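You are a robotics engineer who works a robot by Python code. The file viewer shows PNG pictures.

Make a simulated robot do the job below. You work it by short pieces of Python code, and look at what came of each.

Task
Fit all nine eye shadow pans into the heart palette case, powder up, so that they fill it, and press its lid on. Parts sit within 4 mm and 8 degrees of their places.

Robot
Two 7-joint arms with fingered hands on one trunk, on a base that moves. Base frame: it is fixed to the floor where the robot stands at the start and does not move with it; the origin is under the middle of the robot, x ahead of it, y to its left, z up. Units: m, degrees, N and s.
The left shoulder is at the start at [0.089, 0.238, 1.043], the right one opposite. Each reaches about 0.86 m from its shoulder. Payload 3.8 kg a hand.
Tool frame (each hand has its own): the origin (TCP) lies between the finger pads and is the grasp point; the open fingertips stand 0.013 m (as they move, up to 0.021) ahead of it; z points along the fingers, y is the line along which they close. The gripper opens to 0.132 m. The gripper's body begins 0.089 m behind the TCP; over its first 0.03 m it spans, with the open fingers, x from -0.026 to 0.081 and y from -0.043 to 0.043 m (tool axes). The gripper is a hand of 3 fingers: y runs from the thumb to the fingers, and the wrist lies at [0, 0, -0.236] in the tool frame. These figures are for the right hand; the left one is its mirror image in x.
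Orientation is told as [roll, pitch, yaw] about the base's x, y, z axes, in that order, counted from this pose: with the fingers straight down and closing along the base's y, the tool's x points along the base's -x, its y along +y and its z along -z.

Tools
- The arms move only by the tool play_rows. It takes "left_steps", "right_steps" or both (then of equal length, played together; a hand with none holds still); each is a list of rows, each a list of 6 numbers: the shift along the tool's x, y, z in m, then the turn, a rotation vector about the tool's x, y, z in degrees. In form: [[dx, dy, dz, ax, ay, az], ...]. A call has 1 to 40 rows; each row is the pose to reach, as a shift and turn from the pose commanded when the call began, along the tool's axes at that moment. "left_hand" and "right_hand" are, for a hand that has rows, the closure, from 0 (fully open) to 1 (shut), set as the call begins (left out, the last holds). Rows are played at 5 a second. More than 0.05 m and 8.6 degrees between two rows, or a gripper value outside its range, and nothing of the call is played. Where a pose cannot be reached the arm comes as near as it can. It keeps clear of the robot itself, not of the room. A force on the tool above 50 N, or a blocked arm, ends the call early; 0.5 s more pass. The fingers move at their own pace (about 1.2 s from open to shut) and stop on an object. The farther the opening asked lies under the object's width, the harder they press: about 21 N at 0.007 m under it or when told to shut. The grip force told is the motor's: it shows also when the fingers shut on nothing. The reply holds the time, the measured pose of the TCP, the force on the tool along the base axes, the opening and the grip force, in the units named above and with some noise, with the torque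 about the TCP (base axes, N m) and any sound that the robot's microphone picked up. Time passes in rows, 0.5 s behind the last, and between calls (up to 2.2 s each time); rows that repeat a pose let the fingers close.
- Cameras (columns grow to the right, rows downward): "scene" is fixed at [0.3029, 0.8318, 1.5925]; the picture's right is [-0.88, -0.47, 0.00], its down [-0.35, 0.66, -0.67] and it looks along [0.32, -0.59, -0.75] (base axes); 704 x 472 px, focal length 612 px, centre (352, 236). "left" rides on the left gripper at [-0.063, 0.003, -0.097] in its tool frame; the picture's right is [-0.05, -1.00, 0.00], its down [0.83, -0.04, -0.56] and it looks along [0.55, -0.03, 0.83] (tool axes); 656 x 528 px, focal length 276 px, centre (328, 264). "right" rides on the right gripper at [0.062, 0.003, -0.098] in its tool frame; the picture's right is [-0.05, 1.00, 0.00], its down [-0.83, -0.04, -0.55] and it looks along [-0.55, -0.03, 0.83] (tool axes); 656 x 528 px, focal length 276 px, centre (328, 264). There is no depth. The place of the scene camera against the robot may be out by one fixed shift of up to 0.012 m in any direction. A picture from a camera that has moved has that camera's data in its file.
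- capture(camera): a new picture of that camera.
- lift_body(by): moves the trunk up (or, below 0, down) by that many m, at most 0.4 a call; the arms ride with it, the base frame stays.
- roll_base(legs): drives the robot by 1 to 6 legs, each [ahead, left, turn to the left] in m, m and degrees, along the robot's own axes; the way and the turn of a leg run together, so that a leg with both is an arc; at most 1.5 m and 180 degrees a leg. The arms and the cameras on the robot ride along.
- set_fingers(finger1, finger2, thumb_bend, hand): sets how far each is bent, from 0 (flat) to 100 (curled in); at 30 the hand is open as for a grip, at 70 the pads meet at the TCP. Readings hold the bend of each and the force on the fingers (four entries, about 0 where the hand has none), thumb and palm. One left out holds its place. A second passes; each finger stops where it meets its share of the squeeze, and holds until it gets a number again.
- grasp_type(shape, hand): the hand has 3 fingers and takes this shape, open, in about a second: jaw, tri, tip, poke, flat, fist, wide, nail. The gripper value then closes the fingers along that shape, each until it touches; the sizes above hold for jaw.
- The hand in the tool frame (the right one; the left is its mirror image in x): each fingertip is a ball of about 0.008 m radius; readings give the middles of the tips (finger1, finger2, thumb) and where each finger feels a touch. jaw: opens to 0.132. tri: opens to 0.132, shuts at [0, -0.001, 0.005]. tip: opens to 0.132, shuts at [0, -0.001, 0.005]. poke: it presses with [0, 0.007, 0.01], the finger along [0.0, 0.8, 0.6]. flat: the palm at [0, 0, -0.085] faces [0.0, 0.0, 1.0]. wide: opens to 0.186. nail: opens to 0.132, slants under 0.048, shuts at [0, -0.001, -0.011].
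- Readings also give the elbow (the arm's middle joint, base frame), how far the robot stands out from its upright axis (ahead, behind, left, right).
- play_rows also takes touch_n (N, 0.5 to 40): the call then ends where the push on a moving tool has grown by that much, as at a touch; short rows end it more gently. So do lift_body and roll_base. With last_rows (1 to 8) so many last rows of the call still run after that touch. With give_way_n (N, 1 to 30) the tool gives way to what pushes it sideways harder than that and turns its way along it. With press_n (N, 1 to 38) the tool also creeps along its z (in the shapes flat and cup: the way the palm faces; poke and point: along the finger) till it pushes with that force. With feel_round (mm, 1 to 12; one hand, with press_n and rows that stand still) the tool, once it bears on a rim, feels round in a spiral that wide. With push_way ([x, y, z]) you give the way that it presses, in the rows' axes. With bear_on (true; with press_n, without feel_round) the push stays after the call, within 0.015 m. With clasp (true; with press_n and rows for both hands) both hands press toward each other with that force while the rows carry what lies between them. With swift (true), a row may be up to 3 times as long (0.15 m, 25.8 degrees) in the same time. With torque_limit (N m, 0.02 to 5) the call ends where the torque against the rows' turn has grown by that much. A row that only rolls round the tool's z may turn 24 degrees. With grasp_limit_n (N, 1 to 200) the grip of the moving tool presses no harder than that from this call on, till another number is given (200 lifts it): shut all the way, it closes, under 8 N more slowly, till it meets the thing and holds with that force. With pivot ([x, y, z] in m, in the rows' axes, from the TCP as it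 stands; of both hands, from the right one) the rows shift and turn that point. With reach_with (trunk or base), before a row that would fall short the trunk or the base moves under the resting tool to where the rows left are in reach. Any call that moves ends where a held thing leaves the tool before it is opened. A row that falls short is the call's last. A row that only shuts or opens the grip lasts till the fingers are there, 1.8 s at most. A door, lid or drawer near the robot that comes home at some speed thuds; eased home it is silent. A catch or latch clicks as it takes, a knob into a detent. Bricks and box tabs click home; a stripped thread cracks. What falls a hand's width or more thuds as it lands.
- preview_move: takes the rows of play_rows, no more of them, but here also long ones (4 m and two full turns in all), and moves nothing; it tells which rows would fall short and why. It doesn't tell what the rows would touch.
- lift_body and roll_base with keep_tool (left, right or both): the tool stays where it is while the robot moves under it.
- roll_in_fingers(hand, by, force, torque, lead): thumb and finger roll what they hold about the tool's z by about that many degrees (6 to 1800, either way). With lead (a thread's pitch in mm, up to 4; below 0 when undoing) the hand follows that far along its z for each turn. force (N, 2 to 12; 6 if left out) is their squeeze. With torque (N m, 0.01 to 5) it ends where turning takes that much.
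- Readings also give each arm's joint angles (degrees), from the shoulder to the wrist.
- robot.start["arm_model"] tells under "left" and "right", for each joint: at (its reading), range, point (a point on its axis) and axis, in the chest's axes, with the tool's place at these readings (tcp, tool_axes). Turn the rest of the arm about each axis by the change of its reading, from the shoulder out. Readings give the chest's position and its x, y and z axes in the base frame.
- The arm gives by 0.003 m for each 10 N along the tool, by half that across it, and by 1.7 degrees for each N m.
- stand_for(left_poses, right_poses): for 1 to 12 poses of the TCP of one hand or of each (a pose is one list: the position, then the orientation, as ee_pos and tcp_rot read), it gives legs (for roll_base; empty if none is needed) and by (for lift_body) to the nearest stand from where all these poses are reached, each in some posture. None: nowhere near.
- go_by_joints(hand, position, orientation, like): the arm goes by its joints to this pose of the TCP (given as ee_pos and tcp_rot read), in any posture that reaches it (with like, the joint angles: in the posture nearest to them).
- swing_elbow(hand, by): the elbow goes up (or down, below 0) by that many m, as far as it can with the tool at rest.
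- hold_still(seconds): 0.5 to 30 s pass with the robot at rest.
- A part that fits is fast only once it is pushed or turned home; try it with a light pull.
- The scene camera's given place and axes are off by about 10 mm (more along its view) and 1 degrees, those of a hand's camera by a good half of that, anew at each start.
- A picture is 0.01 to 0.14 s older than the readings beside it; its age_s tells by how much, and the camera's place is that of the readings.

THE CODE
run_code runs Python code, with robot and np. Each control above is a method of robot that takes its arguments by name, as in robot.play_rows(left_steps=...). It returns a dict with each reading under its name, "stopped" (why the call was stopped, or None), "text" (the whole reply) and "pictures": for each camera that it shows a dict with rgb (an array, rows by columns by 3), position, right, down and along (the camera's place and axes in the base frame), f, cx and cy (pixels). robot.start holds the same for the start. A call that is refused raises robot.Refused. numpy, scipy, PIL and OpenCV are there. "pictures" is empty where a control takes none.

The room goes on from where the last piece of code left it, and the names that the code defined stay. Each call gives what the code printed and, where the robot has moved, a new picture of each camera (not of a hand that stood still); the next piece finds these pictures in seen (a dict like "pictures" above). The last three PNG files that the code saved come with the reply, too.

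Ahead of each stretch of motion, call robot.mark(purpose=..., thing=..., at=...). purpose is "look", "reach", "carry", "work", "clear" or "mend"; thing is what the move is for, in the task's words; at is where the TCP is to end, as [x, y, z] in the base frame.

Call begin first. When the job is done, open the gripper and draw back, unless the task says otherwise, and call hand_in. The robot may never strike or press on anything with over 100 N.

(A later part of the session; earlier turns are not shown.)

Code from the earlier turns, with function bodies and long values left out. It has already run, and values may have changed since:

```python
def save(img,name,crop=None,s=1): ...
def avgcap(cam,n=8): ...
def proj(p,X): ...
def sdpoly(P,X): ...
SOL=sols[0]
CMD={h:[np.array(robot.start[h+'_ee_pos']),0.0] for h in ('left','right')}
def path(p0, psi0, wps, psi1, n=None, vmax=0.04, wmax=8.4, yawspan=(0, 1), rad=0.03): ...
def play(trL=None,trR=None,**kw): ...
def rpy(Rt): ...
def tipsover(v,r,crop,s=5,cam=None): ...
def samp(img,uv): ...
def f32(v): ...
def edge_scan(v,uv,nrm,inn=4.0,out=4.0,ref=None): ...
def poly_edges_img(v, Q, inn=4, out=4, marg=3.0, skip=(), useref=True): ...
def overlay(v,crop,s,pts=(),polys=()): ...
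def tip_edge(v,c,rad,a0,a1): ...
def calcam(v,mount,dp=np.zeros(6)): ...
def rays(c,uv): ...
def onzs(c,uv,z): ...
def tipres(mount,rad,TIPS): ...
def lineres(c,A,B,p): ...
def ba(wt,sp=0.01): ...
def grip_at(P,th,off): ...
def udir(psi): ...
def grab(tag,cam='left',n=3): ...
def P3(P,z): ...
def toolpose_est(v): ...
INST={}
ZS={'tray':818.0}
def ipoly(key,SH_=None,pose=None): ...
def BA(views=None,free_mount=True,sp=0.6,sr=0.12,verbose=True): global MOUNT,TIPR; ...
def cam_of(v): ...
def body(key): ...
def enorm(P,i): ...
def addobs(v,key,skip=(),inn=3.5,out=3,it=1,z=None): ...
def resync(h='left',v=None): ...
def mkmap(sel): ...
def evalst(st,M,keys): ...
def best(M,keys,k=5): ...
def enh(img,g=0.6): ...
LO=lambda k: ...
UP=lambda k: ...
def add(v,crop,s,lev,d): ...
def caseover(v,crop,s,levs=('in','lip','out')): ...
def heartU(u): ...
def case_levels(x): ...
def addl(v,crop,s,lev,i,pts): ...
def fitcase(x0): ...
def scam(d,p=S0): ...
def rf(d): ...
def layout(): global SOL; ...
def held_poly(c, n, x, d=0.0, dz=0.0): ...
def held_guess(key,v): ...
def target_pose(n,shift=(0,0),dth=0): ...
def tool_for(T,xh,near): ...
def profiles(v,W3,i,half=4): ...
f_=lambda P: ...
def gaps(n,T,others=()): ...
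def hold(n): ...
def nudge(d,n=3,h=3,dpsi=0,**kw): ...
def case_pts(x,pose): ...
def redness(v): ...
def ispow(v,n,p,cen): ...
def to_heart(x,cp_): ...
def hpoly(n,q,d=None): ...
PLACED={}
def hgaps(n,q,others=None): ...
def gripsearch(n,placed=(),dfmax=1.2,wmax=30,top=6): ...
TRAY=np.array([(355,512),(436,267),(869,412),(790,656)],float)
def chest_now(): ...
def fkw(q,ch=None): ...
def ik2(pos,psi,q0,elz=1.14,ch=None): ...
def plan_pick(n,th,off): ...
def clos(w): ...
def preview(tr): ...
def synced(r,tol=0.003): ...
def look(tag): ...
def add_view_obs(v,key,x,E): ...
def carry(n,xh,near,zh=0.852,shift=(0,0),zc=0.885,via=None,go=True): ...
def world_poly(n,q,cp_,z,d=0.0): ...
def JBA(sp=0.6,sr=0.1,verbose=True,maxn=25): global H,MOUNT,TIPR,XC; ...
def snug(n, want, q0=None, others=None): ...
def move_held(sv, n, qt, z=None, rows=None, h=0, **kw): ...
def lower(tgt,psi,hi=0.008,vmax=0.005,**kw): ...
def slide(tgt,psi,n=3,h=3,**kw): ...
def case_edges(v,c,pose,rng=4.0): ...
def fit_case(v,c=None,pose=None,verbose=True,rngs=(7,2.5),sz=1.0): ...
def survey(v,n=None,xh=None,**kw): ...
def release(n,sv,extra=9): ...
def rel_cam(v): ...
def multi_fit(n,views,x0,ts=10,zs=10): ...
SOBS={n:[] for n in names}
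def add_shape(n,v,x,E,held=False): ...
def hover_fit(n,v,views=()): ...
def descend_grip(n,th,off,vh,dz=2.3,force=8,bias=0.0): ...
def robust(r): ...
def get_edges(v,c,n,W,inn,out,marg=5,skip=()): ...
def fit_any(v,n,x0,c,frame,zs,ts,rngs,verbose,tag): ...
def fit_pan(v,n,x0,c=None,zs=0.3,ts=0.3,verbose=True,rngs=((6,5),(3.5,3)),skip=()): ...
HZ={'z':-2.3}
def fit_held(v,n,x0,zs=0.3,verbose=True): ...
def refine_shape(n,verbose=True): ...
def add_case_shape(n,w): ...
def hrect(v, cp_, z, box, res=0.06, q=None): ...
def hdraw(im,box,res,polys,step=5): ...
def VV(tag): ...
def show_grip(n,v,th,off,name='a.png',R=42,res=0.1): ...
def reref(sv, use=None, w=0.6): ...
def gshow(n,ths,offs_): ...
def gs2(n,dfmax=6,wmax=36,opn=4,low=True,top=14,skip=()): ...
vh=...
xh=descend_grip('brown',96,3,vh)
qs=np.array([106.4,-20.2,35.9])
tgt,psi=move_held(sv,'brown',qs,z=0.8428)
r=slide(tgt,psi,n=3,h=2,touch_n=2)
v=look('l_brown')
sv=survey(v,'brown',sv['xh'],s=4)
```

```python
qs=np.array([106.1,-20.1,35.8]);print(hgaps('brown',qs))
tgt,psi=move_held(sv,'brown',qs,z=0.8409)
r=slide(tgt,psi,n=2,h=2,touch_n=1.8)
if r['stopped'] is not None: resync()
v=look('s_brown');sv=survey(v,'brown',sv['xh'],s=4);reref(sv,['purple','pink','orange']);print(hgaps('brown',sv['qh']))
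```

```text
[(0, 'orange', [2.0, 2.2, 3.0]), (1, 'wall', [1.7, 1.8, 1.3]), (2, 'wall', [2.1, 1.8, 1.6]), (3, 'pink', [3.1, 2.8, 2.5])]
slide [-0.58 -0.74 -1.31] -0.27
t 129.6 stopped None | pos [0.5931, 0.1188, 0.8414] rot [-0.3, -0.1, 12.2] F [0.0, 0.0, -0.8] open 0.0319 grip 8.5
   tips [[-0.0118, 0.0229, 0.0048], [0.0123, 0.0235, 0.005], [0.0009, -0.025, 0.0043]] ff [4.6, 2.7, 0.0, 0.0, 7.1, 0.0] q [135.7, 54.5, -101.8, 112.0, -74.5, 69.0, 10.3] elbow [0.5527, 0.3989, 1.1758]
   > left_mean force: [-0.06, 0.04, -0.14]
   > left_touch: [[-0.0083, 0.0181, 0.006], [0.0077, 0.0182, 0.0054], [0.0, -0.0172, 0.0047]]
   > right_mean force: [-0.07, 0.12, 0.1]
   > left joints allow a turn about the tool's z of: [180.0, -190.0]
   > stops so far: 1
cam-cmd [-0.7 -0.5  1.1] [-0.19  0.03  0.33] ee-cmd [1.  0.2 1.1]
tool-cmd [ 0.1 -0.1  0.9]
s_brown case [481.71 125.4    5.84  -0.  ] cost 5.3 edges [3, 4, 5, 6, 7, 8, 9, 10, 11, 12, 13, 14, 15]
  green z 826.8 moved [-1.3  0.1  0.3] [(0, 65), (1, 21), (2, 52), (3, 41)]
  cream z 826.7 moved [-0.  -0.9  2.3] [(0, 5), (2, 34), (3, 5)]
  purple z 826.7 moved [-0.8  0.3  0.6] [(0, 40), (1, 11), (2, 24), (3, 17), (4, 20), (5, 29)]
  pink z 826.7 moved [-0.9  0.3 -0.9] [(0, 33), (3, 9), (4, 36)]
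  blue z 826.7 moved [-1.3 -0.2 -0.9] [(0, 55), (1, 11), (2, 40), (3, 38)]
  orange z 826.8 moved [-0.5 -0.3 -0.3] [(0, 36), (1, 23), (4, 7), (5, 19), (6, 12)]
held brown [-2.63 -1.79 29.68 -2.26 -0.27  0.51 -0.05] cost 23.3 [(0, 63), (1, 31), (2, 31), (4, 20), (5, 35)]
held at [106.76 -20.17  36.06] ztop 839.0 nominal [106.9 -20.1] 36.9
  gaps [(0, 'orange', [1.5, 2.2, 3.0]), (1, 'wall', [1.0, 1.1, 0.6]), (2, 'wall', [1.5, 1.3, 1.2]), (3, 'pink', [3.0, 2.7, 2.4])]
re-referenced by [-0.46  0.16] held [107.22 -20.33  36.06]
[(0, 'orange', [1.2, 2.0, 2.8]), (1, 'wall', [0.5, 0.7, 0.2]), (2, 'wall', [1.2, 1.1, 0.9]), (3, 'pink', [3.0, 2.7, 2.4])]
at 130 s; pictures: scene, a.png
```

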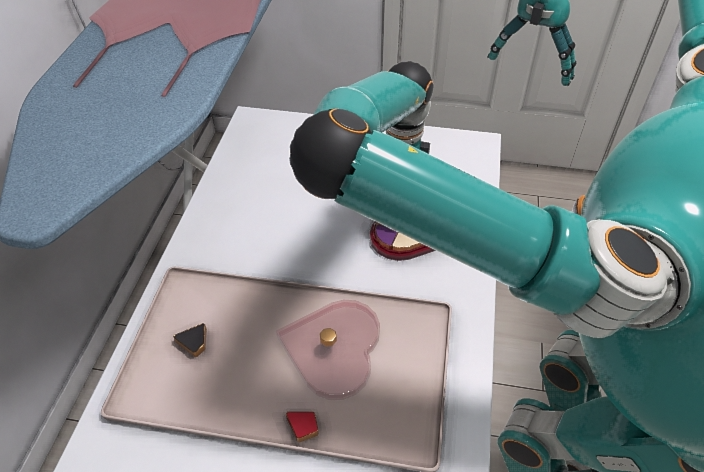

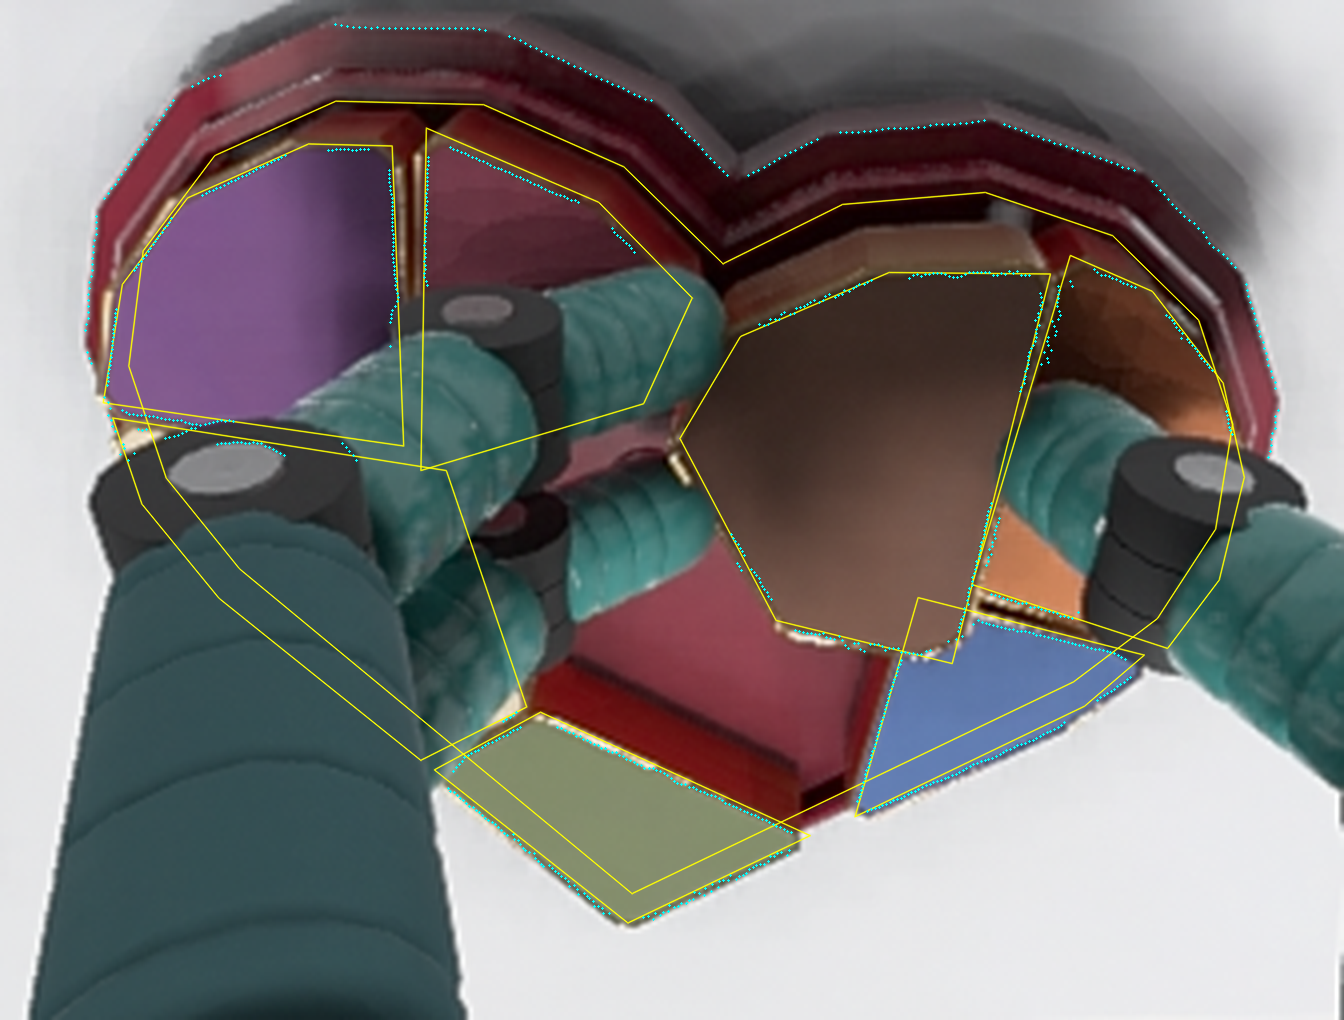

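```python
r=nudge([-1.1,0.1,-0.3],1,2,touch_n=1.8)
if r['stopped'] is not None: resync()
v=look('s2_brown');sv=survey(v,'brown',sv['xh'],s=4);reref(sv,['purple','pink','orange']);print(hgaps('brown',sv['qh']))
```

```text
t 130.5 stopped stopped in row 2 (left hand): the force on the tool changed by as much as was asked; the commanded pose now lies on the row's line, as far along as the tool got | pos [0.5927, 0.1184, 0.8413] rot [-0.2, -0.1, 12.2] F [0.4, 1.3, -0.3] open 0.0321 grip 8.2
   tips [[-0.0118, 0.0229, 0.0048], [0.0123, 0.0235, 0.005], [0.0009, -0.025, 0.0043]] ff [5.1, 2.8, 0.0, 0.0, 7.2, 0.0] q [135.7, 54.4, -101.8, 112.0, -74.5, 69.0, 10.3] elbow [0.556, 0.4003, 1.1765]
   > left_touch: [[-0.0088, 0.0187, 0.0064], [0.007, 0.0184, 0.0052], [-0.0001, -0.0174, 0.0044]]
   > left joints allow a turn about the tool's z of: [180.0, -190.0]
   > stops so far: 1
   > stopped in row 2 (left hand): the force on the tool changed by as much as was asked; the commanded pose now lies on the row's line, as far along as the tool got
cam-cmd [-1.7 -0.6  0. ] [-0.16  0.02  0.02] ee-cmd [0. 0. 0.]
tool-cmd [-0.4 -0.2 -0.2]
s2_brown case [482.23 125.5    5.85  -0.  ] cost 11.0 edges [3, 4, 5, 6, 7, 8, 9, 10, 11, 12, 13, 14, 15]
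  green z 826.7 moved [-1.3  0.1  0.5] [(0, 65), (1, 21), (2, 53), (3, 41)]
  cream z 826.7 moved [-0.3 -0.8  1.9] [(0, 3), (2, 32), (3, 6)]
  purple z 826.7 moved [-0.8  0.3  0.5] [(0, 45), (1, 12), (2, 24), (3, 18), (4, 21), (5, 33)]
  pink z 826.7 moved [-0.8  0.  -0.8] [(0, 35), (3, 9), (4, 37)]
  blue z 826.7 moved [-1.3 -0.2 -0.9] [(0, 55), (1, 11), (2, 39), (3, 38)]
  orange z 826.8 moved [-0.5 -0.3 -1. ] [(0, 35), (1, 23), (4, 9), (5, 19), (6, 12)]
held brown [-2.6  -1.82 29.71 -2.26 -0.25  0.52 -0.05] cost 19.7 [(0, 63), (1, 31), (2, 31), (4, 20), (5, 35)]
held at [106.35 -20.55  36.07] ztop 838.9 nominal [106.9 -20.1] 36.9
  gaps [(0, 'orange', [1.4, 1.8, 2.6]), (1, 'wall', [1.3, 1.6, 1.1]), (2, 'wall', [2.1, 1.9, 1.7]), (3, 'pink', [3.4, 3.2, 2.9])]
re-referenced by [-0.47  0.02] held [106.81 -20.57  36.07]
[(0, 'orange', [1.1, 1.8, 2.6]), (1, 'wall', [0.9, 1.1, 0.7]), (2, 'wall', [1.7, 1.5, 1.4]), (3, 'pink', [3.3, 3.1, 2.8])]
at 130 s; pictures: scene, a.png
```

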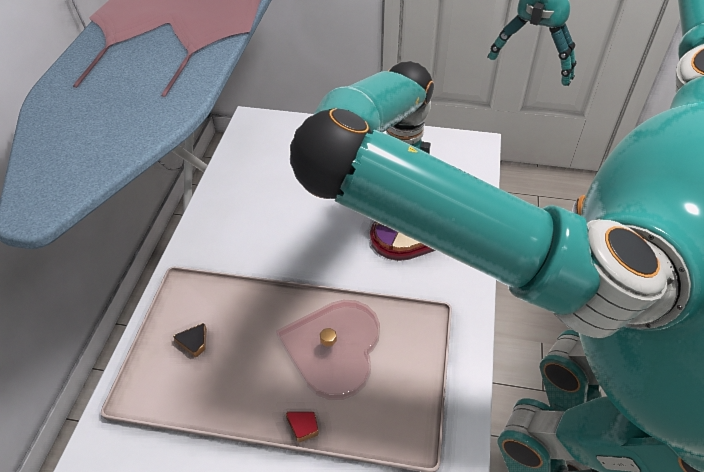

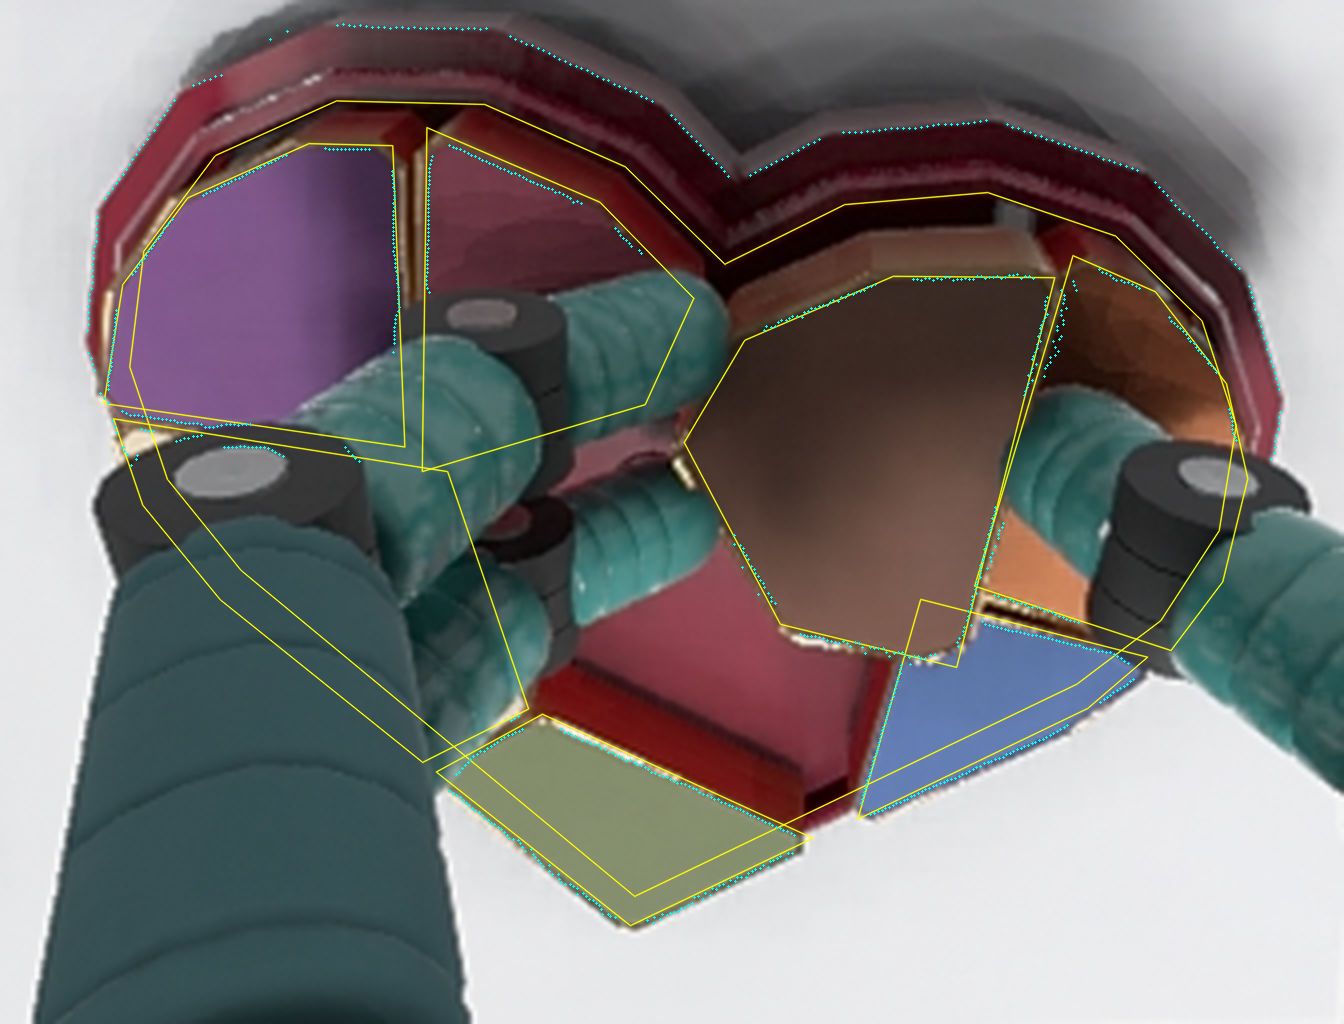

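```python
robot.mark(purpose='clear',thing='brown eye shadow pan',at=[*map(float,CMD['left'][0]+[0,0,0.045])])
r=nudge([-0.4,0.2,0.4],1,1,left_hand=clos(32+9))
PLACED['brown']=sv['qh'].copy();v=look('r_brown');s2=survey(v,s=4,zs=1.5);reref(s2,['purple','pink','orange'])
print(s2['res']['brown'].round(2),hgaps('brown',s2['res']['brown']))
pr,_=avgcap('right')
uv=proj(pr,np.array([[0.57,0.12,0.83]]))[0]
save(overlay(dict(rgb=enh(pr['rgb'],0.7)),(int(uv[0])-80,int(uv[1])-55,int(uv[0])+80,int(uv[1])+45),7),'b.png')
```

```text
t 131.6 stopped None | pos [0.5928, 0.1185, 0.8413] rot [-0.3, -0.1, 12.2] F [0.2, 0.3, -0.1] open 0.04 grip 0.0
   tips [[-0.0115, 0.0279, 0.0053], [0.0129, 0.0282, 0.0055], [0.0008, -0.0291, 0.0037]] ff [0.3, 0.0, 0.0, 0.0, 0.0, 0.0] q [135.7, 54.5, -101.8, 112.0, -74.5, 69.0, 10.3] elbow [0.5547, 0.3994, 1.1778]
   > left joints allow a turn about the tool's z of: [180.0, -190.0]
   > stops so far: 1
cam-cmd [-1.2 -0.8 -0.4] [-0.18  0.03  0.03] ee-cmd [ 0.5 -0.1 -0.4]
tool-cmd [-0.2 -0.2 -0.6]
r_brown case [481.95 125.54   5.86  -0.01] cost 5.9 edges [3, 4, 5, 6, 7, 8, 9, 10, 11, 12, 13, 14, 15]
  green z 827.6 moved [-0.3  0.2  0.2] [(0, 65), (1, 21), (2, 53), (3, 41)]
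  cream z 827.4 moved [ 0.3 -0.3 -1.6] [(0, 10), (1, 8), (2, 39), (3, 8)]
  purple z 826.2 moved [-1.   0.5  0.6] [(0, 31), (1, 12), (2, 24), (3, 17), (4, 21), (5, 31)]
  pink z 826.1 moved [-1.   0.4 -1.1] [(0, 33), (3, 7), (4, 36)]
  blue z 827.0 moved [-1.1 -0.1 -0.8] [(0, 55), (1, 10), (2, 49), (3, 47)]
  orange z 827.1 moved [-0.   0.4  0.5] [(0, 73), (1, 32), (4, 9), (5, 20), (6, 13)]
  brown z 827.2 moved [-0.1 -0.7 -0.3] [(0, 86), (1, 28), (2, 28), (3, 19), (4, 39), (5, 32)]
re-referenced by [-0.6   0.24] held None
[107.29 -21.48  35.73] [(0, 'orange', [0.3, 0.8, 1.5]), (1, 'wall', [0.3, 1.0, 0.5]), (2, 'wall', [1.4, 1.7, 1.5]), (3, 'pink', [4.1, 3.8, 3.5])]
at 132 s; pictures: scene, left, a.png, b.png
```

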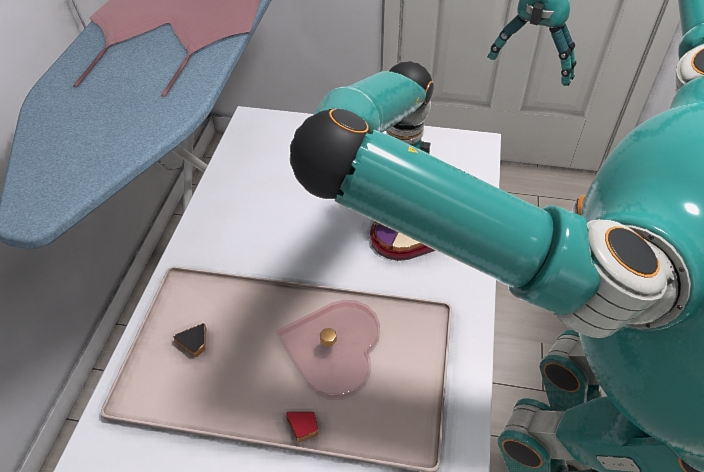

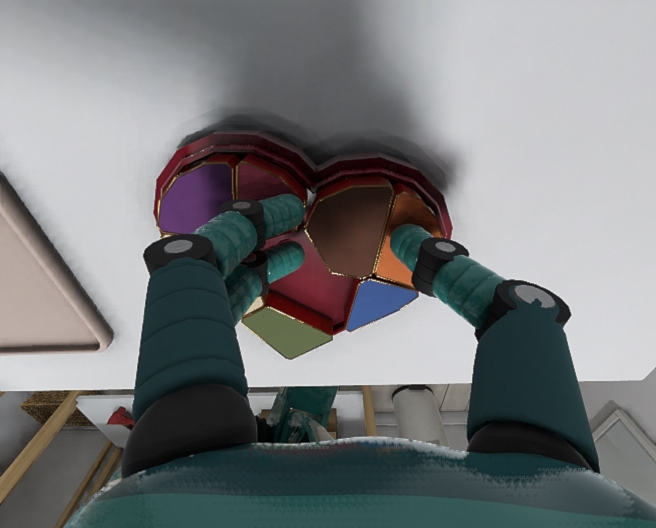

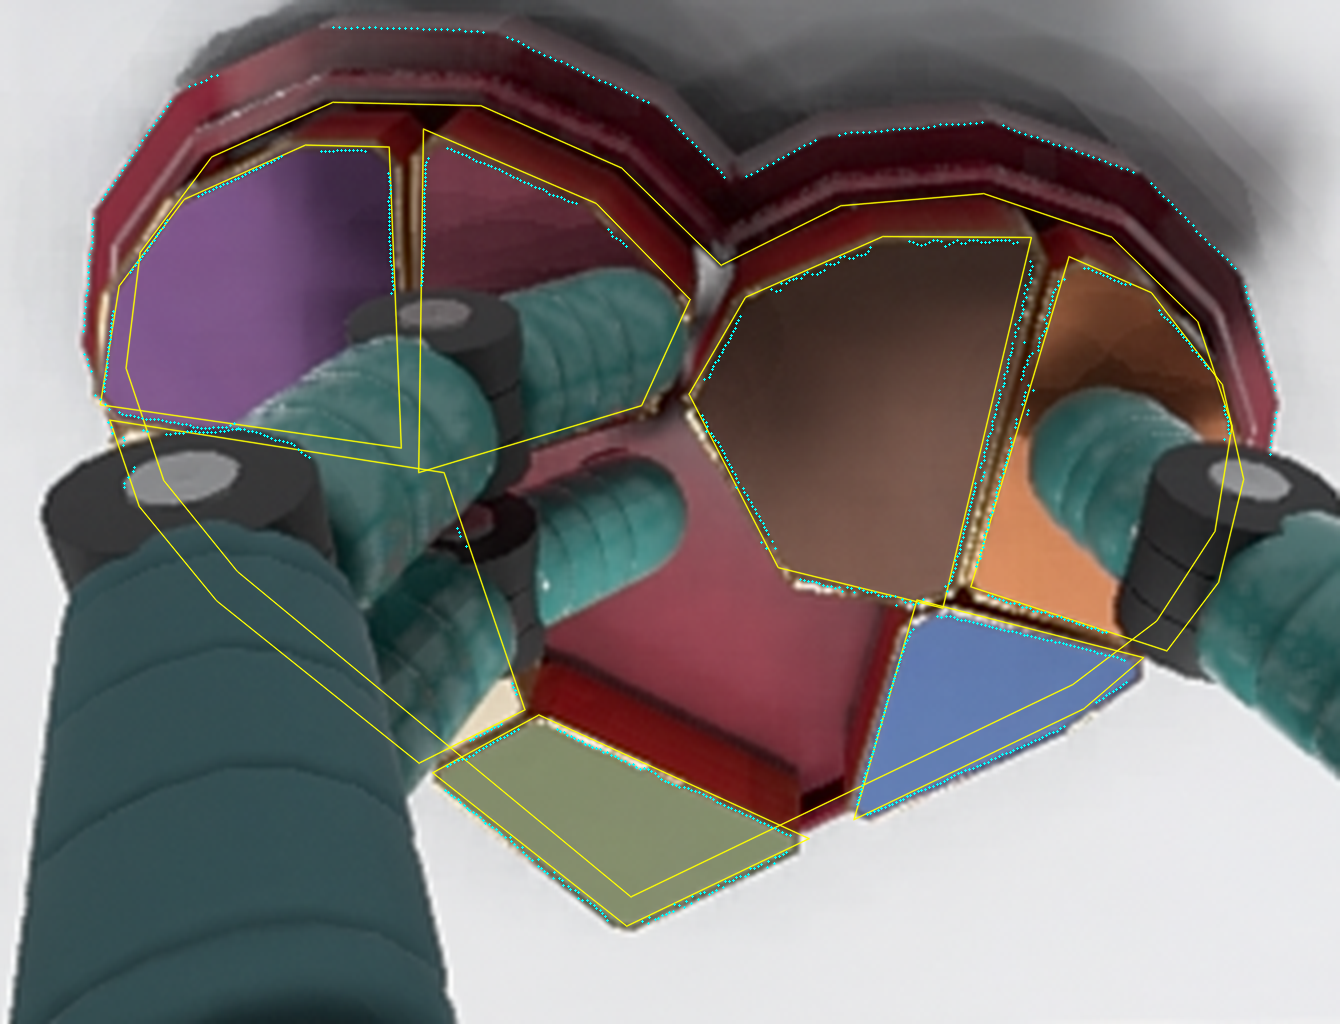

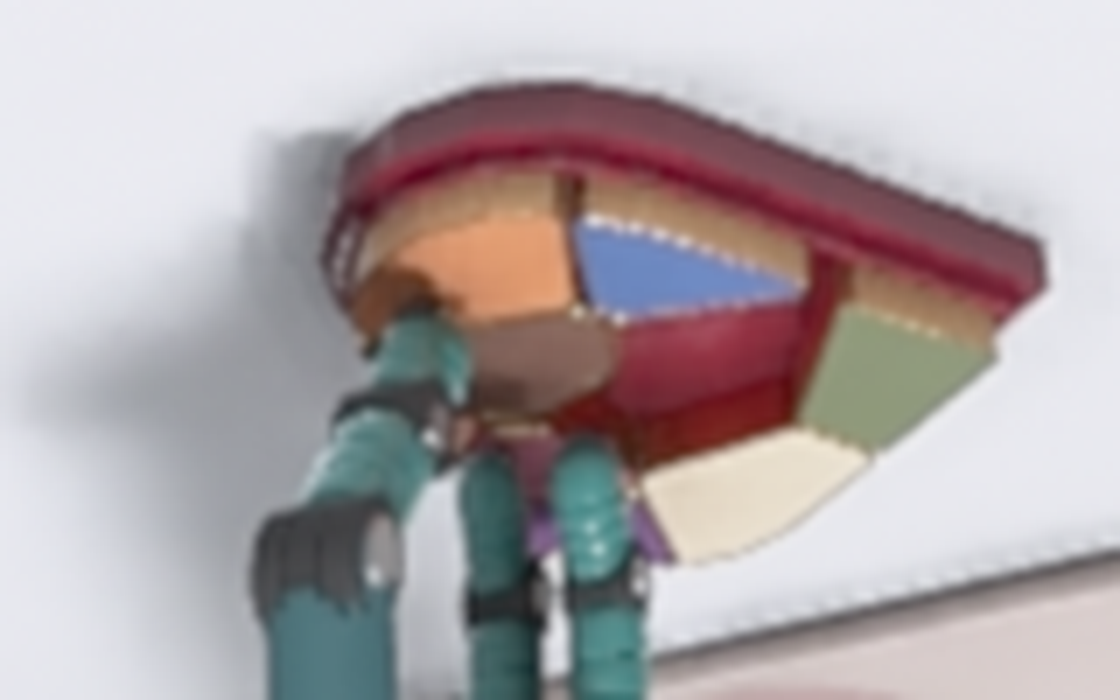

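```python
PLACED['brown']=s2['res']['brown'].copy()
gshow('red',[216,219,222],[-4,-2,0])
xy,psi,g=plan_pick('red',218,-2.5)
p=CMD['left'][0]
tr=path(*CMD['left'],[[p[0],p[1],0.888],[*xy,0.888],[*xy,0.846]],psi,yawspan=(0.15,0.9),vmax=0.04)
print(len(tr))
if preview(tr):
    robot.mark(purpose='reach',thing='red eye shadow pan',at=[*map(float,xy),0.821])
    r=play(tr+[tr[-1]],left_hand=clos(g['w']+12));synced(r)
    vh=look('v_red');print(len(SOBS['red']));hover_fit('red',vh);print(INST['red0']['pose'])
    show_grip('red',vh,218,-2.5)
```

```text
red 216 -4 w 33.2 df 3.0 [-7. -7. -6.] {'green': 2.1, 'pink': -14.2, 'brown': 2.6} [[55.0, 1.0], [72.0, -17.0], [103.0, 21.0]]
red 216 -2 w 33.7 df 3.0 [-7. -7. -6.] {'green': 0.3, 'pink': -14.1, 'brown': 4.2} [[54.0, 2.0], [70.0, -15.0], [102.0, 23.0]]
red 216 0 w 34.2 df 3.0 [-7. -7. -6.] {'green': -1.6, 'cream': 3.4, 'purple': 3.6, 'pink': -14.0} [[52.0, 4.0], [69.0, -14.0], [101.0, 25.0]]
red 219 -4 w 33.3 df 1.7 [-4. -4. -9.] {'green': 3.3, 'pink': -14.1, 'brown': 1.7} [[56.0, 0.0], [73.0, -17.0], [103.0, 22.0]]
red 219 -2 w 33.8 df 1.7 [-4. -4. -9.] {'green': 1.5, 'cream': 3.9, 'purple': 4.2, 'pink': -14.0, 'brown': 3.3} [[55.0, 2.0], [71.0, -16.0], [102.0, 24.0]]
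red 219 0 w 34.2 df 1.7 [-4. -4. -9.] {'green': -0.4, 'cream': 2.1, 'purple': 2.4, 'pink': -14.0, 'brown': 4.8} [[53.0, 3.0], [70.0, -15.0], [101.0, 26.0]]
red 222 -4 w 33.5 df 0.4 [ -1.  -1. -12.] {'green': 4.5, 'cream': 4.5, 'purple': 4.7, 'pink': -14.1, 'brown': 0.8} [[57.0, -1.0], [73.0, -18.0], [102.0, 24.0]]
red 222 -2 w 34.0 df 0.4 [ -1.  -1. -12.] {'green': 2.6, 'cream': 2.7, 'purple': 2.9, 'pink': -14.0, 'brown': 2.4} [[56.0, 1.0], [72.0, -17.0], [101.0, 25.0]]
red 222 0 w 34.4 df 0.4 [ -1.  -1. -12.] {'green': 0.8, 'cream': 0.9, 'purple': 1.1, 'pink': -13.9, 'brown': 3.9} [[54.0, 2.0], [71.0, -15.0], [100.0, 27.0]]
red psi -40.6 mid [532.6 540.9] w 33.6 df 2.1 [-5. -5. -8.] clear when open {'tray': -5.7}
18
18 rows: every row is in reach
t 135.5 stopped None | pos [0.5321, 0.5412, 0.8438] rot [0.0, -0.3, -40.5] F [-0.7, 0.0, -0.3] open 0.0454 grip 0.0
   tips [[-0.012, 0.0308, 0.0051], [0.012, 0.03, 0.0053], [0.0001, -0.0316, 0.0035]] ff [0.0, 0.0, 0.1, 0.0, 0.1, 0.0] q [130.1, 129.6, -107.8, 123.6, -83.1, 81.9, -103.5] elbow [0.2556, 0.6509, 1.1162]
   > left joints allow a turn about the tool's z of: [60.0, -270.0]
   > stops so far: 1
cam-cmd [-1.3  0.5 -0.7] [-0.02 -0.29  0.13] ee-cmd [-0.9 -0.2 -2.2]
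2
red shape moved [0.1 0.1 0.1 0.1] cost 4.3 <95> 27.9 <97> 27.2 <103> 37.9 <63> 40.7 bias [ 0.02 -0.13  0.11]
pan red [533.86 540.8    0.43 818.84  -0.    -0.     0.14] cost 1.9 [(0, 40), (1, 38), (2, 65), (3, 64)]
red shape moved [0. 0. 0. 0.] cost 4.3 <95> 27.9 <97> 27.2 <103> 37.9 <63> 40.7 bias [ 0.02 -0.13  0.12]
pan red [533.85 540.79   0.42 818.84  -0.    -0.     0.14] cost 1.9 [(0, 40), (1, 38), (2, 65), (3, 64)]
[533.85036341 540.79496369   0.41557536]
red psi -40.0 mid [531.3 541.2] w 33.8 df 2.1 [-5. -5. -8.] clear when open {'tray': -6.7}
at 136 s; pictures: scene, left, b.png, a.png
```

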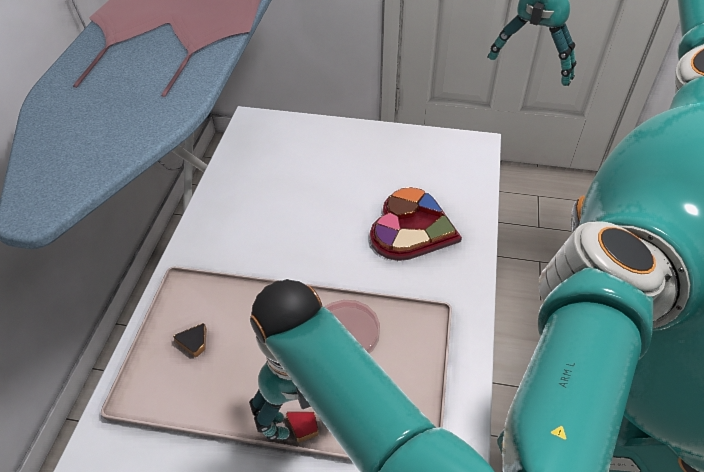

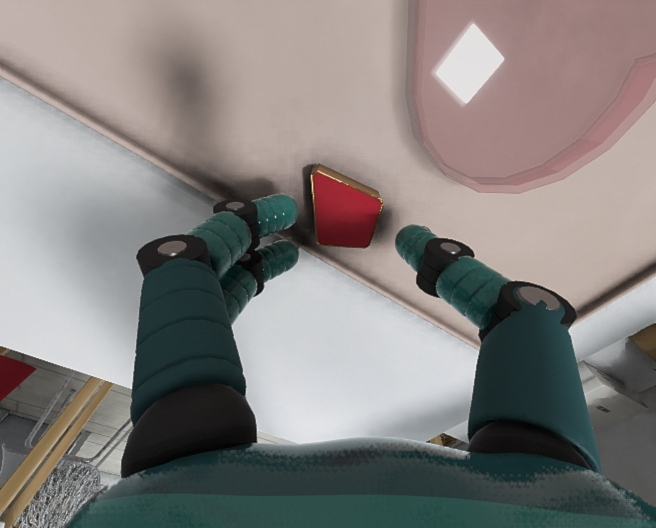

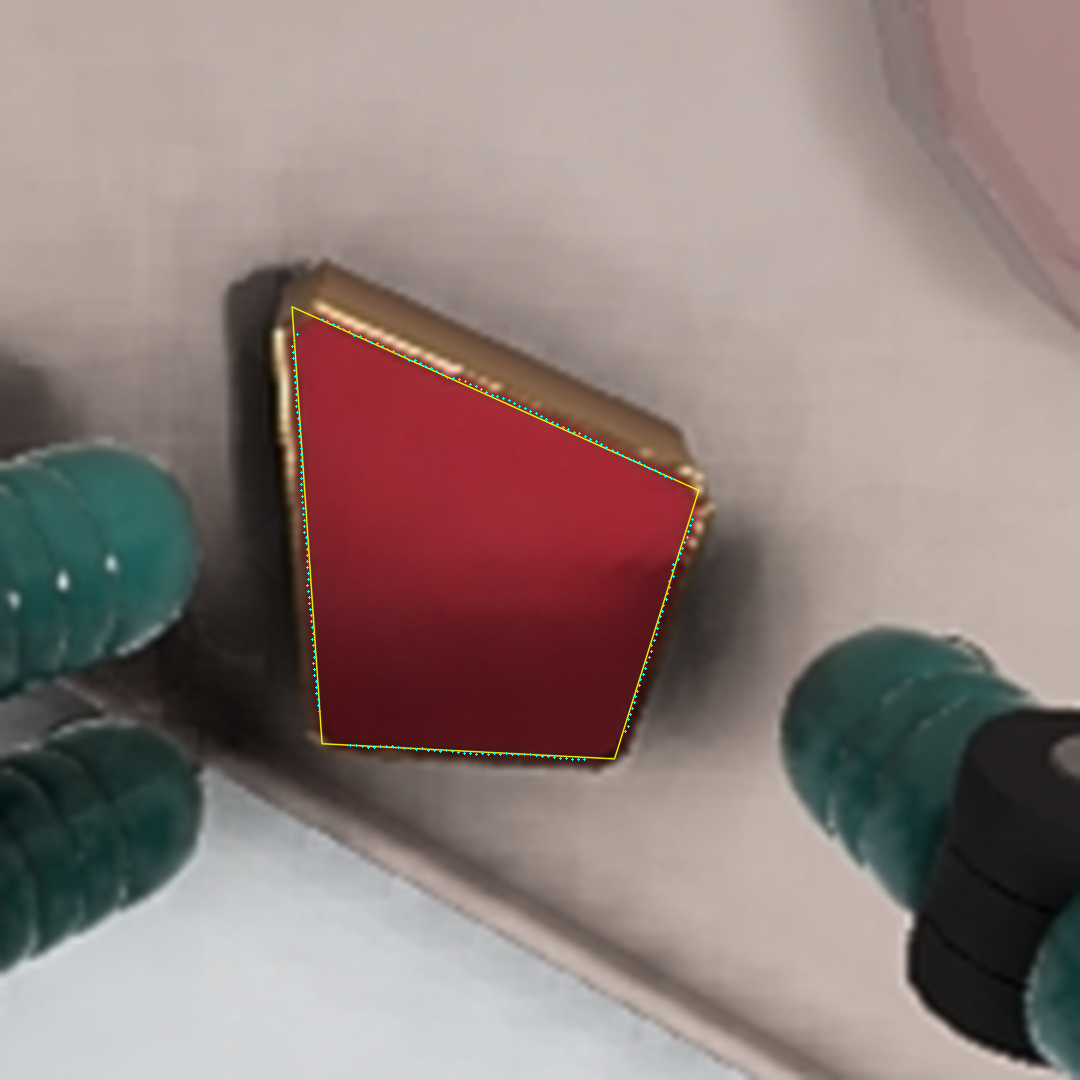

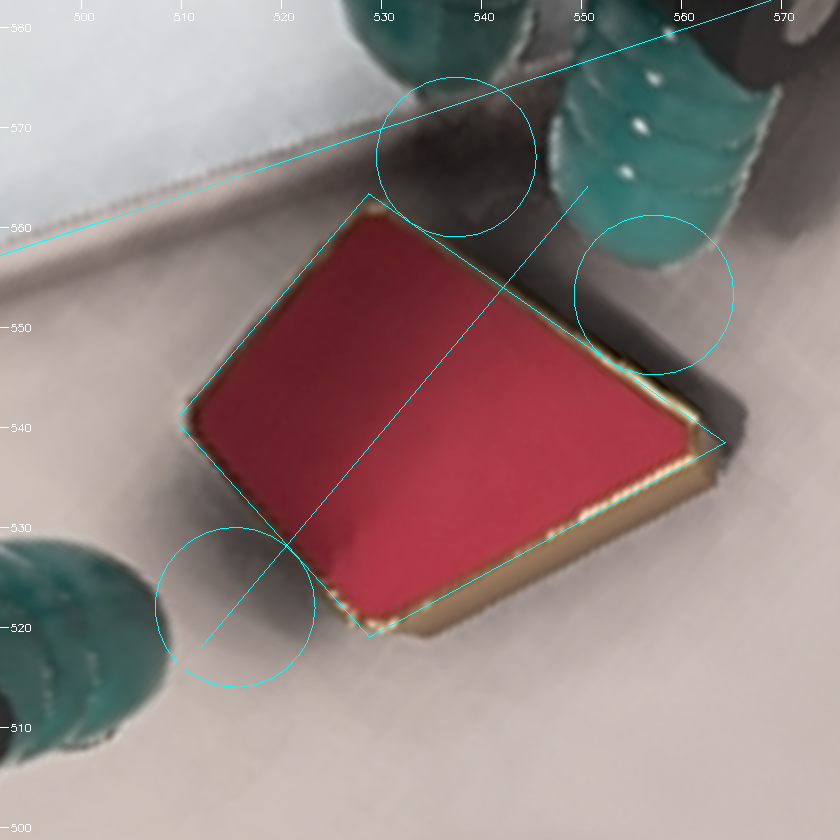

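```python
th,off=221,2
xy,psi,g=plan_pick('red',th,off);gshow('red',[221],[1,2,3])
c_=INST['red0']['pose'][:2];R=45;box=(c_[0]-R,c_[0]+R,c_[1]-R,c_[1]+R);res=0.1
t=np.linspace(0,6.28,30);cir=np.stack([np.cos(t),np.sin(t)],1)
op=g['balls']+np.array([1,1,-1])[:,None]*3.5*udir(psi)
im=hdraw(enh(hrect(vh,np.zeros(3),811.5,box,res),0.8),box,res,[body('red0'),TRAY]+[b+6.5*cir for b in op]+[b+6.5*cir for b in g['balls']],10)
save(im,'a.png');print(-sdpoly(TRAY,op))
```

```text
red psi -37.0 mid [534.6 538. ] w 35.0 df 0.9 [ -2.  -2. -11.] clear when open {'tray': -4.3}
red 221 1 w 34.8 df 0.9 [ -2.  -2. -11.] {'green': -0.6, 'cream': 0.5, 'purple': 0.6, 'pink': -14.0} [[53.0, 3.0], [70.0, -14.0], [100.0, 28.0]]
red 221 2 w 35.0 df 0.9 [ -2.  -2. -11.] {'green': -1.5, 'cream': -0.3, 'purple': -0.3, 'pink': -13.9} [[53.0, 4.0], [69.0, -14.0], [99.0, 28.0]]
red 221 3 w 35.2 df 0.9 [ -2.  -2. -11.] {'green': -2.4, 'cream': -1.0, 'purple': -1.2, 'pink': -13.9} [[52.0, 5.0], [68.0, -13.0], [99.0, 29.0]]
[24.88693584  5.64744011 48.26389893]
at 136 s; pictures: a.png
```

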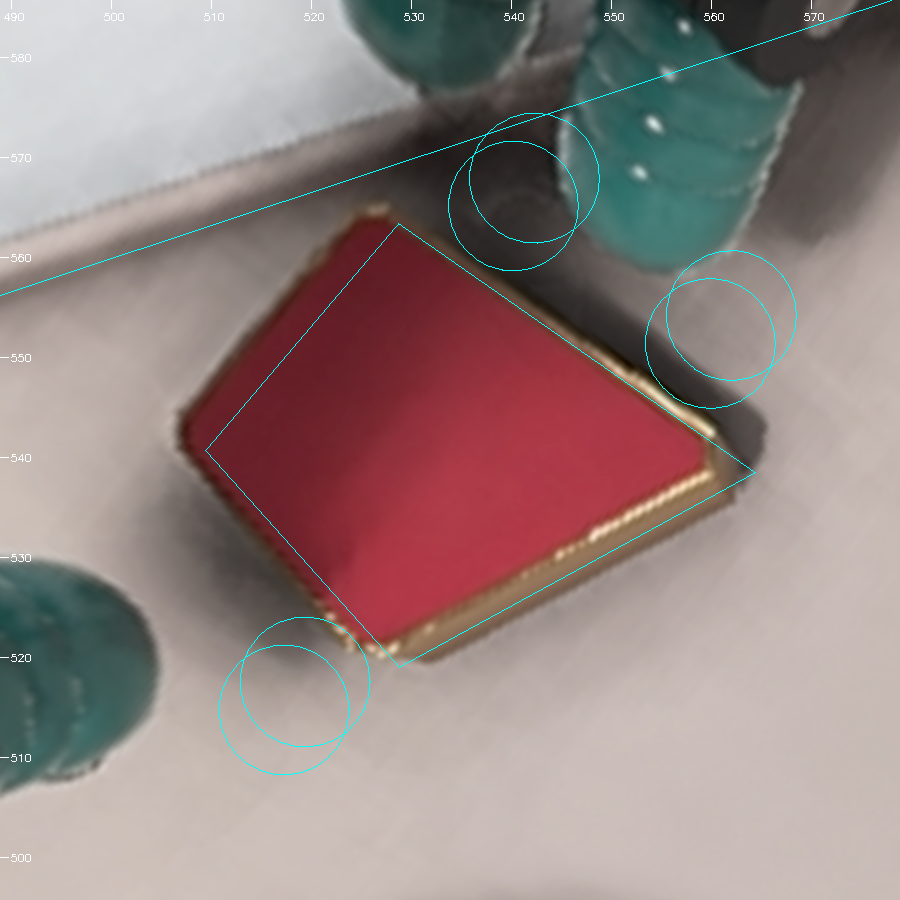

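```python
def descend_grip(n,th,off,vh,dz=2.3,force=8,bias=0.0,opening=None):
    xy,psi,g=plan_pick(n,th,off);psi+=360*np.round((CMD['left'][1]-psi)/360);xy=xy+bias/1000*udir(psi)
    c=cam_of(vh);o=c['P']-vh['cmd'][0]
    tgt=np.array([*xy,(ZS['tray']+dz)/1000])-o
    p=CMD['left'][0];kw={} if opening is None else dict(left_hand=clos(opening))
    r=play(path(*CMD['left'],[[tgt[0],tgt[1],p[2]-0.008],tgt],psi,n=4,yawspan=(0,0.6),rad=0.004),touch_n=4,**kw)
    if r['stopped'] is not None: resync();return None
    r=play(hold(1),left_hand=1.0,grasp_limit_n=force)
    w=look('g_'+n);w['tp']=(CMD['left'][0]+o,w['tp'][1])
    x0=held_guess(n+'0',w);xh,E=fit_held(w,n,x0,zs=0.8);c=cam_of(w)
    print('expected',x0.round(2))
    save(overlay(w,(250,130,450,330),5,[e[1] for e in E],[proj(c,held_poly(c,n,xh))]),'a.png')
    return xh
xh=descend_grip('red',221,1.8,vh,bias=-0.7,opening=41.5,dz=2.5)
```

```text
red psi -37.0 mid [534.5 538.1] w 34.9 df 0.9 [ -2.  -2. -11.] clear when open {'tray': -4.5}
t 137.0 stopped None | pos [0.5353, 0.5386, 0.8198] rot [-0.1, -0.3, -37.1] F [-0.3, -0.6, -0.1] open 0.0403 grip 0.1
   tips [[-0.0116, 0.0294, 0.0062], [0.0117, 0.0279, 0.0056], [-0.0002, -0.0297, 0.004]] ff [0.0, 0.6, 0.1, 0.0, 0.1, 0.1] q [129.0, 128.3, -111.1, 124.0, -85.0, 77.5, -99.1] elbow [0.2625, 0.6495, 1.1141]
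   > left_touch: [-, [0.0172, 0.0329, 0.0081], -]
   > left joints allow a turn about the tool's z of: [70.0, -270.0]
   > stops so far: 1
t 137.9 stopped None | pos [0.5352, 0.5389, 0.8199] rot [-0.1, -0.3, -37.1] F [0.1, 1.0, 0.1] open 0.0326 grip 8.2
   tips [[-0.0121, 0.0229, 0.0056], [0.0114, 0.023, 0.0048], [0.0, -0.0257, 0.004]] ff [3.0, 2.1, 0.1, 0.0, 5.0, 0.1] q [129.0, 128.3, -111.1, 124.0, -85.0, 77.6, -99.1] elbow [0.2625, 0.6495, 1.1141]
   > left_mean force: [0.02, -0.03, 0.18]
   > left_touch: [[-0.0116, 0.0175, 0.0046], [0.0109, 0.0161, 0.0047], [-0.0016, -0.0191, 0.0042]]
   > right_mean force: [-0.16, 0.01, 0.0]
   > left joints allow a turn about the tool's z of: [70.0, -270.0]
   > stops so far: 1
cam-cmd [-1.2  1.5 -1.9] [-0.   -0.27 -0.22] ee-cmd [ 0.2  0.8 -2.2]
held red [-2.51 -0.11 36.45 -2.26 -0.03 -0.02  0.26] cost 2.3 [(0, 46), (1, 26), (2, 75), (3, 27)]
expected [-2.11  1.73 37.42 -2.5   0.    0.  ]
at 138 s; pictures: scene, left, a.png
```

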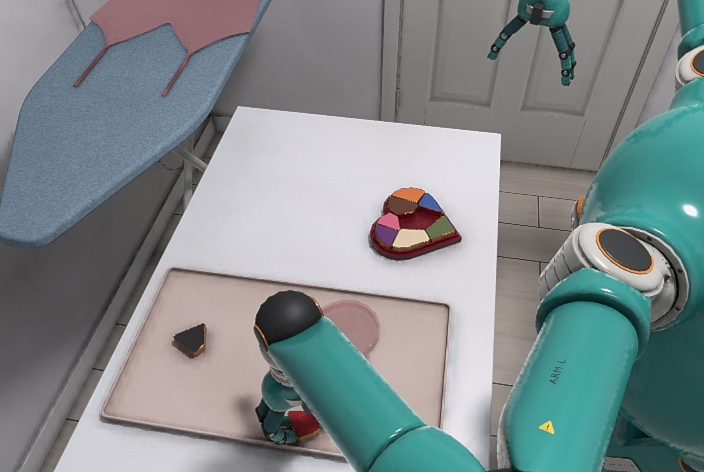

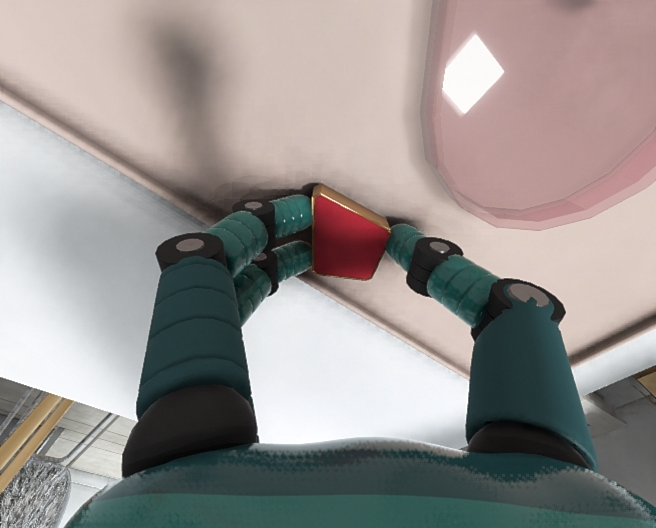

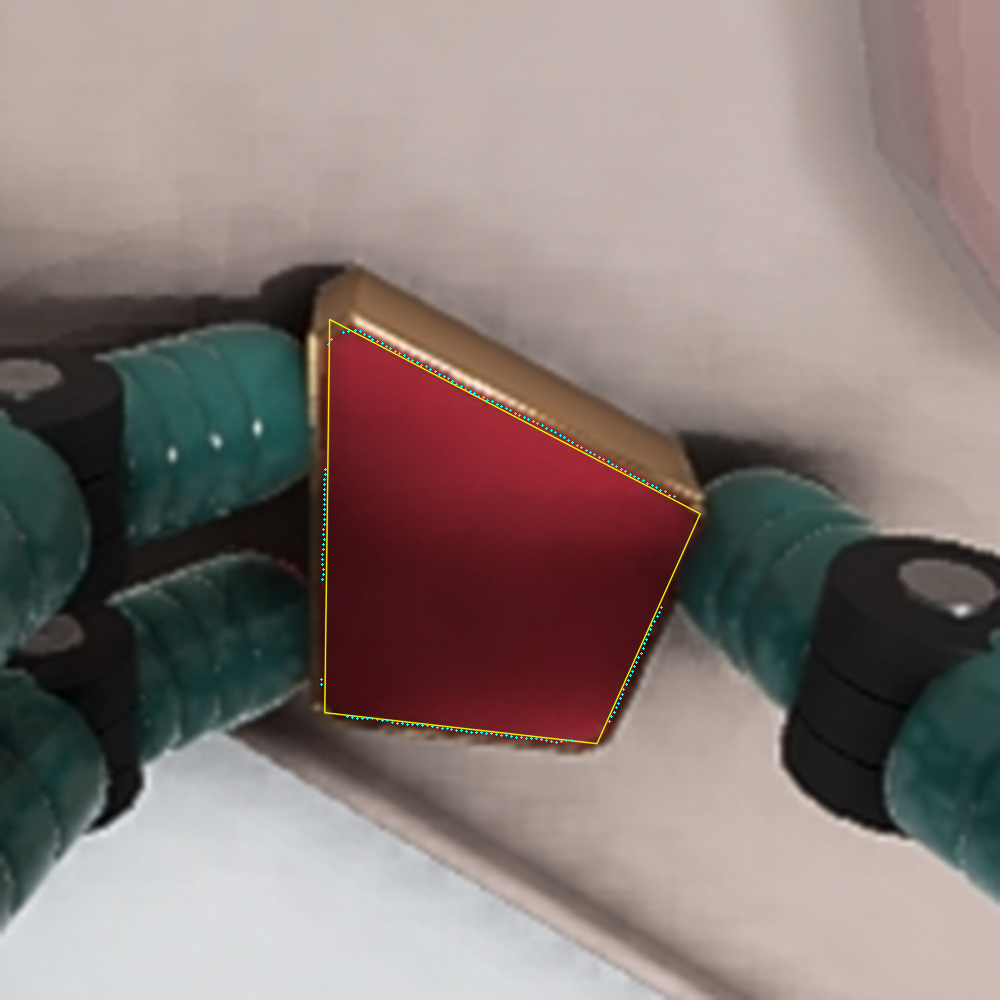

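```python
HZ['z']=-1.7
v=carry('red',xh,137,zh=0.846,shift=(-1.5,-1.2))
sv=survey(v,'red',xh,s=3)
```

```text
to [0.55620865 0.14233396] 137.80090746145135
30 rows: every row is in reach
t 144.4 stopped None | pos [0.5561, 0.142, 0.8437] rot [0.2, 0.2, 137.8] F [0.8, -0.3, -0.9] open 0.0319 grip 7.9
   tips [[-0.0121, 0.0229, 0.0056], [0.0114, 0.023, 0.0048], [0.0001, -0.0248, 0.0044]] ff [3.8, 2.9, 0.1, 0.0, 6.7, 0.1] q [138.9, 58.7, -104.7, 121.9, -75.4, 66.1, 140.8] elbow [0.5439, 0.4194, 1.1934]
   > left_touch: [[-0.0127, 0.0169, 0.0053], [0.0107, 0.0164, 0.0045], [-0.0008, -0.0189, 0.0039]]
   > left joints allow a turn about the tool's z of: [310.0, -30.0]
   > stops so far: 1
cam-cmd [-0.3 -1.2 -1.7] [ 0.15  0.23 -0.25] ee-cmd [-0.1 -0.3 -2.3]
tool-cmd [-0.1 -0.4 -1.8]
h_red case [480.69 126.67   5.69  -0.01] cost 17.0 edges [0, 7, 8, 9, 11, 12, 13, 14, 15, 16, 17]
  green z 826.6 moved [-0.2 -0.2 -0.1] [(0, 75), (1, 43), (2, 102), (3, 80)]
  cream z 826.6 moved [-0.2 -0.2 -0. ] [(0, 42), (1, 75), (2, 90), (3, 17), (4, 29), (5, 85)]
  purple z 826.7 moved [-0.2  0.2  0.7] [(0, 39), (1, 7), (2, 23), (3, 20), (4, 25), (5, 80)]
  pink z 826.7 moved [ 0.  -0.1  0.2] [(0, 16), (1, 8), (2, 12), (3, 10)]
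  orange z 826.7 moved [0.9 0.5 0.5] [(0, 58), (1, 35), (2, 9), (3, 15), (4, 12), (5, 14), (6, 6)]
  brown z 826.7 moved [ 1.1 -0.4 -0.9] [(0, 67), (1, 13), (2, 13), (3, 10), (5, 18)]
held red [-1.89  0.42 36.57 -1.69 -0.19 -0.22  0.11] cost 2.1 [(0, 46), (1, 25), (2, 72), (3, 21)]
held at [ 77.52   6.03 168.55] ztop 842.5 nominal [80.2  8.9] 168.4
  gaps [(0, 'brown', [1.6, 1.1, 2.2]), (2, 'cream', [3.2, 3.2, 3.2])]
at 144 s; pictures: scene, left, a.png
```

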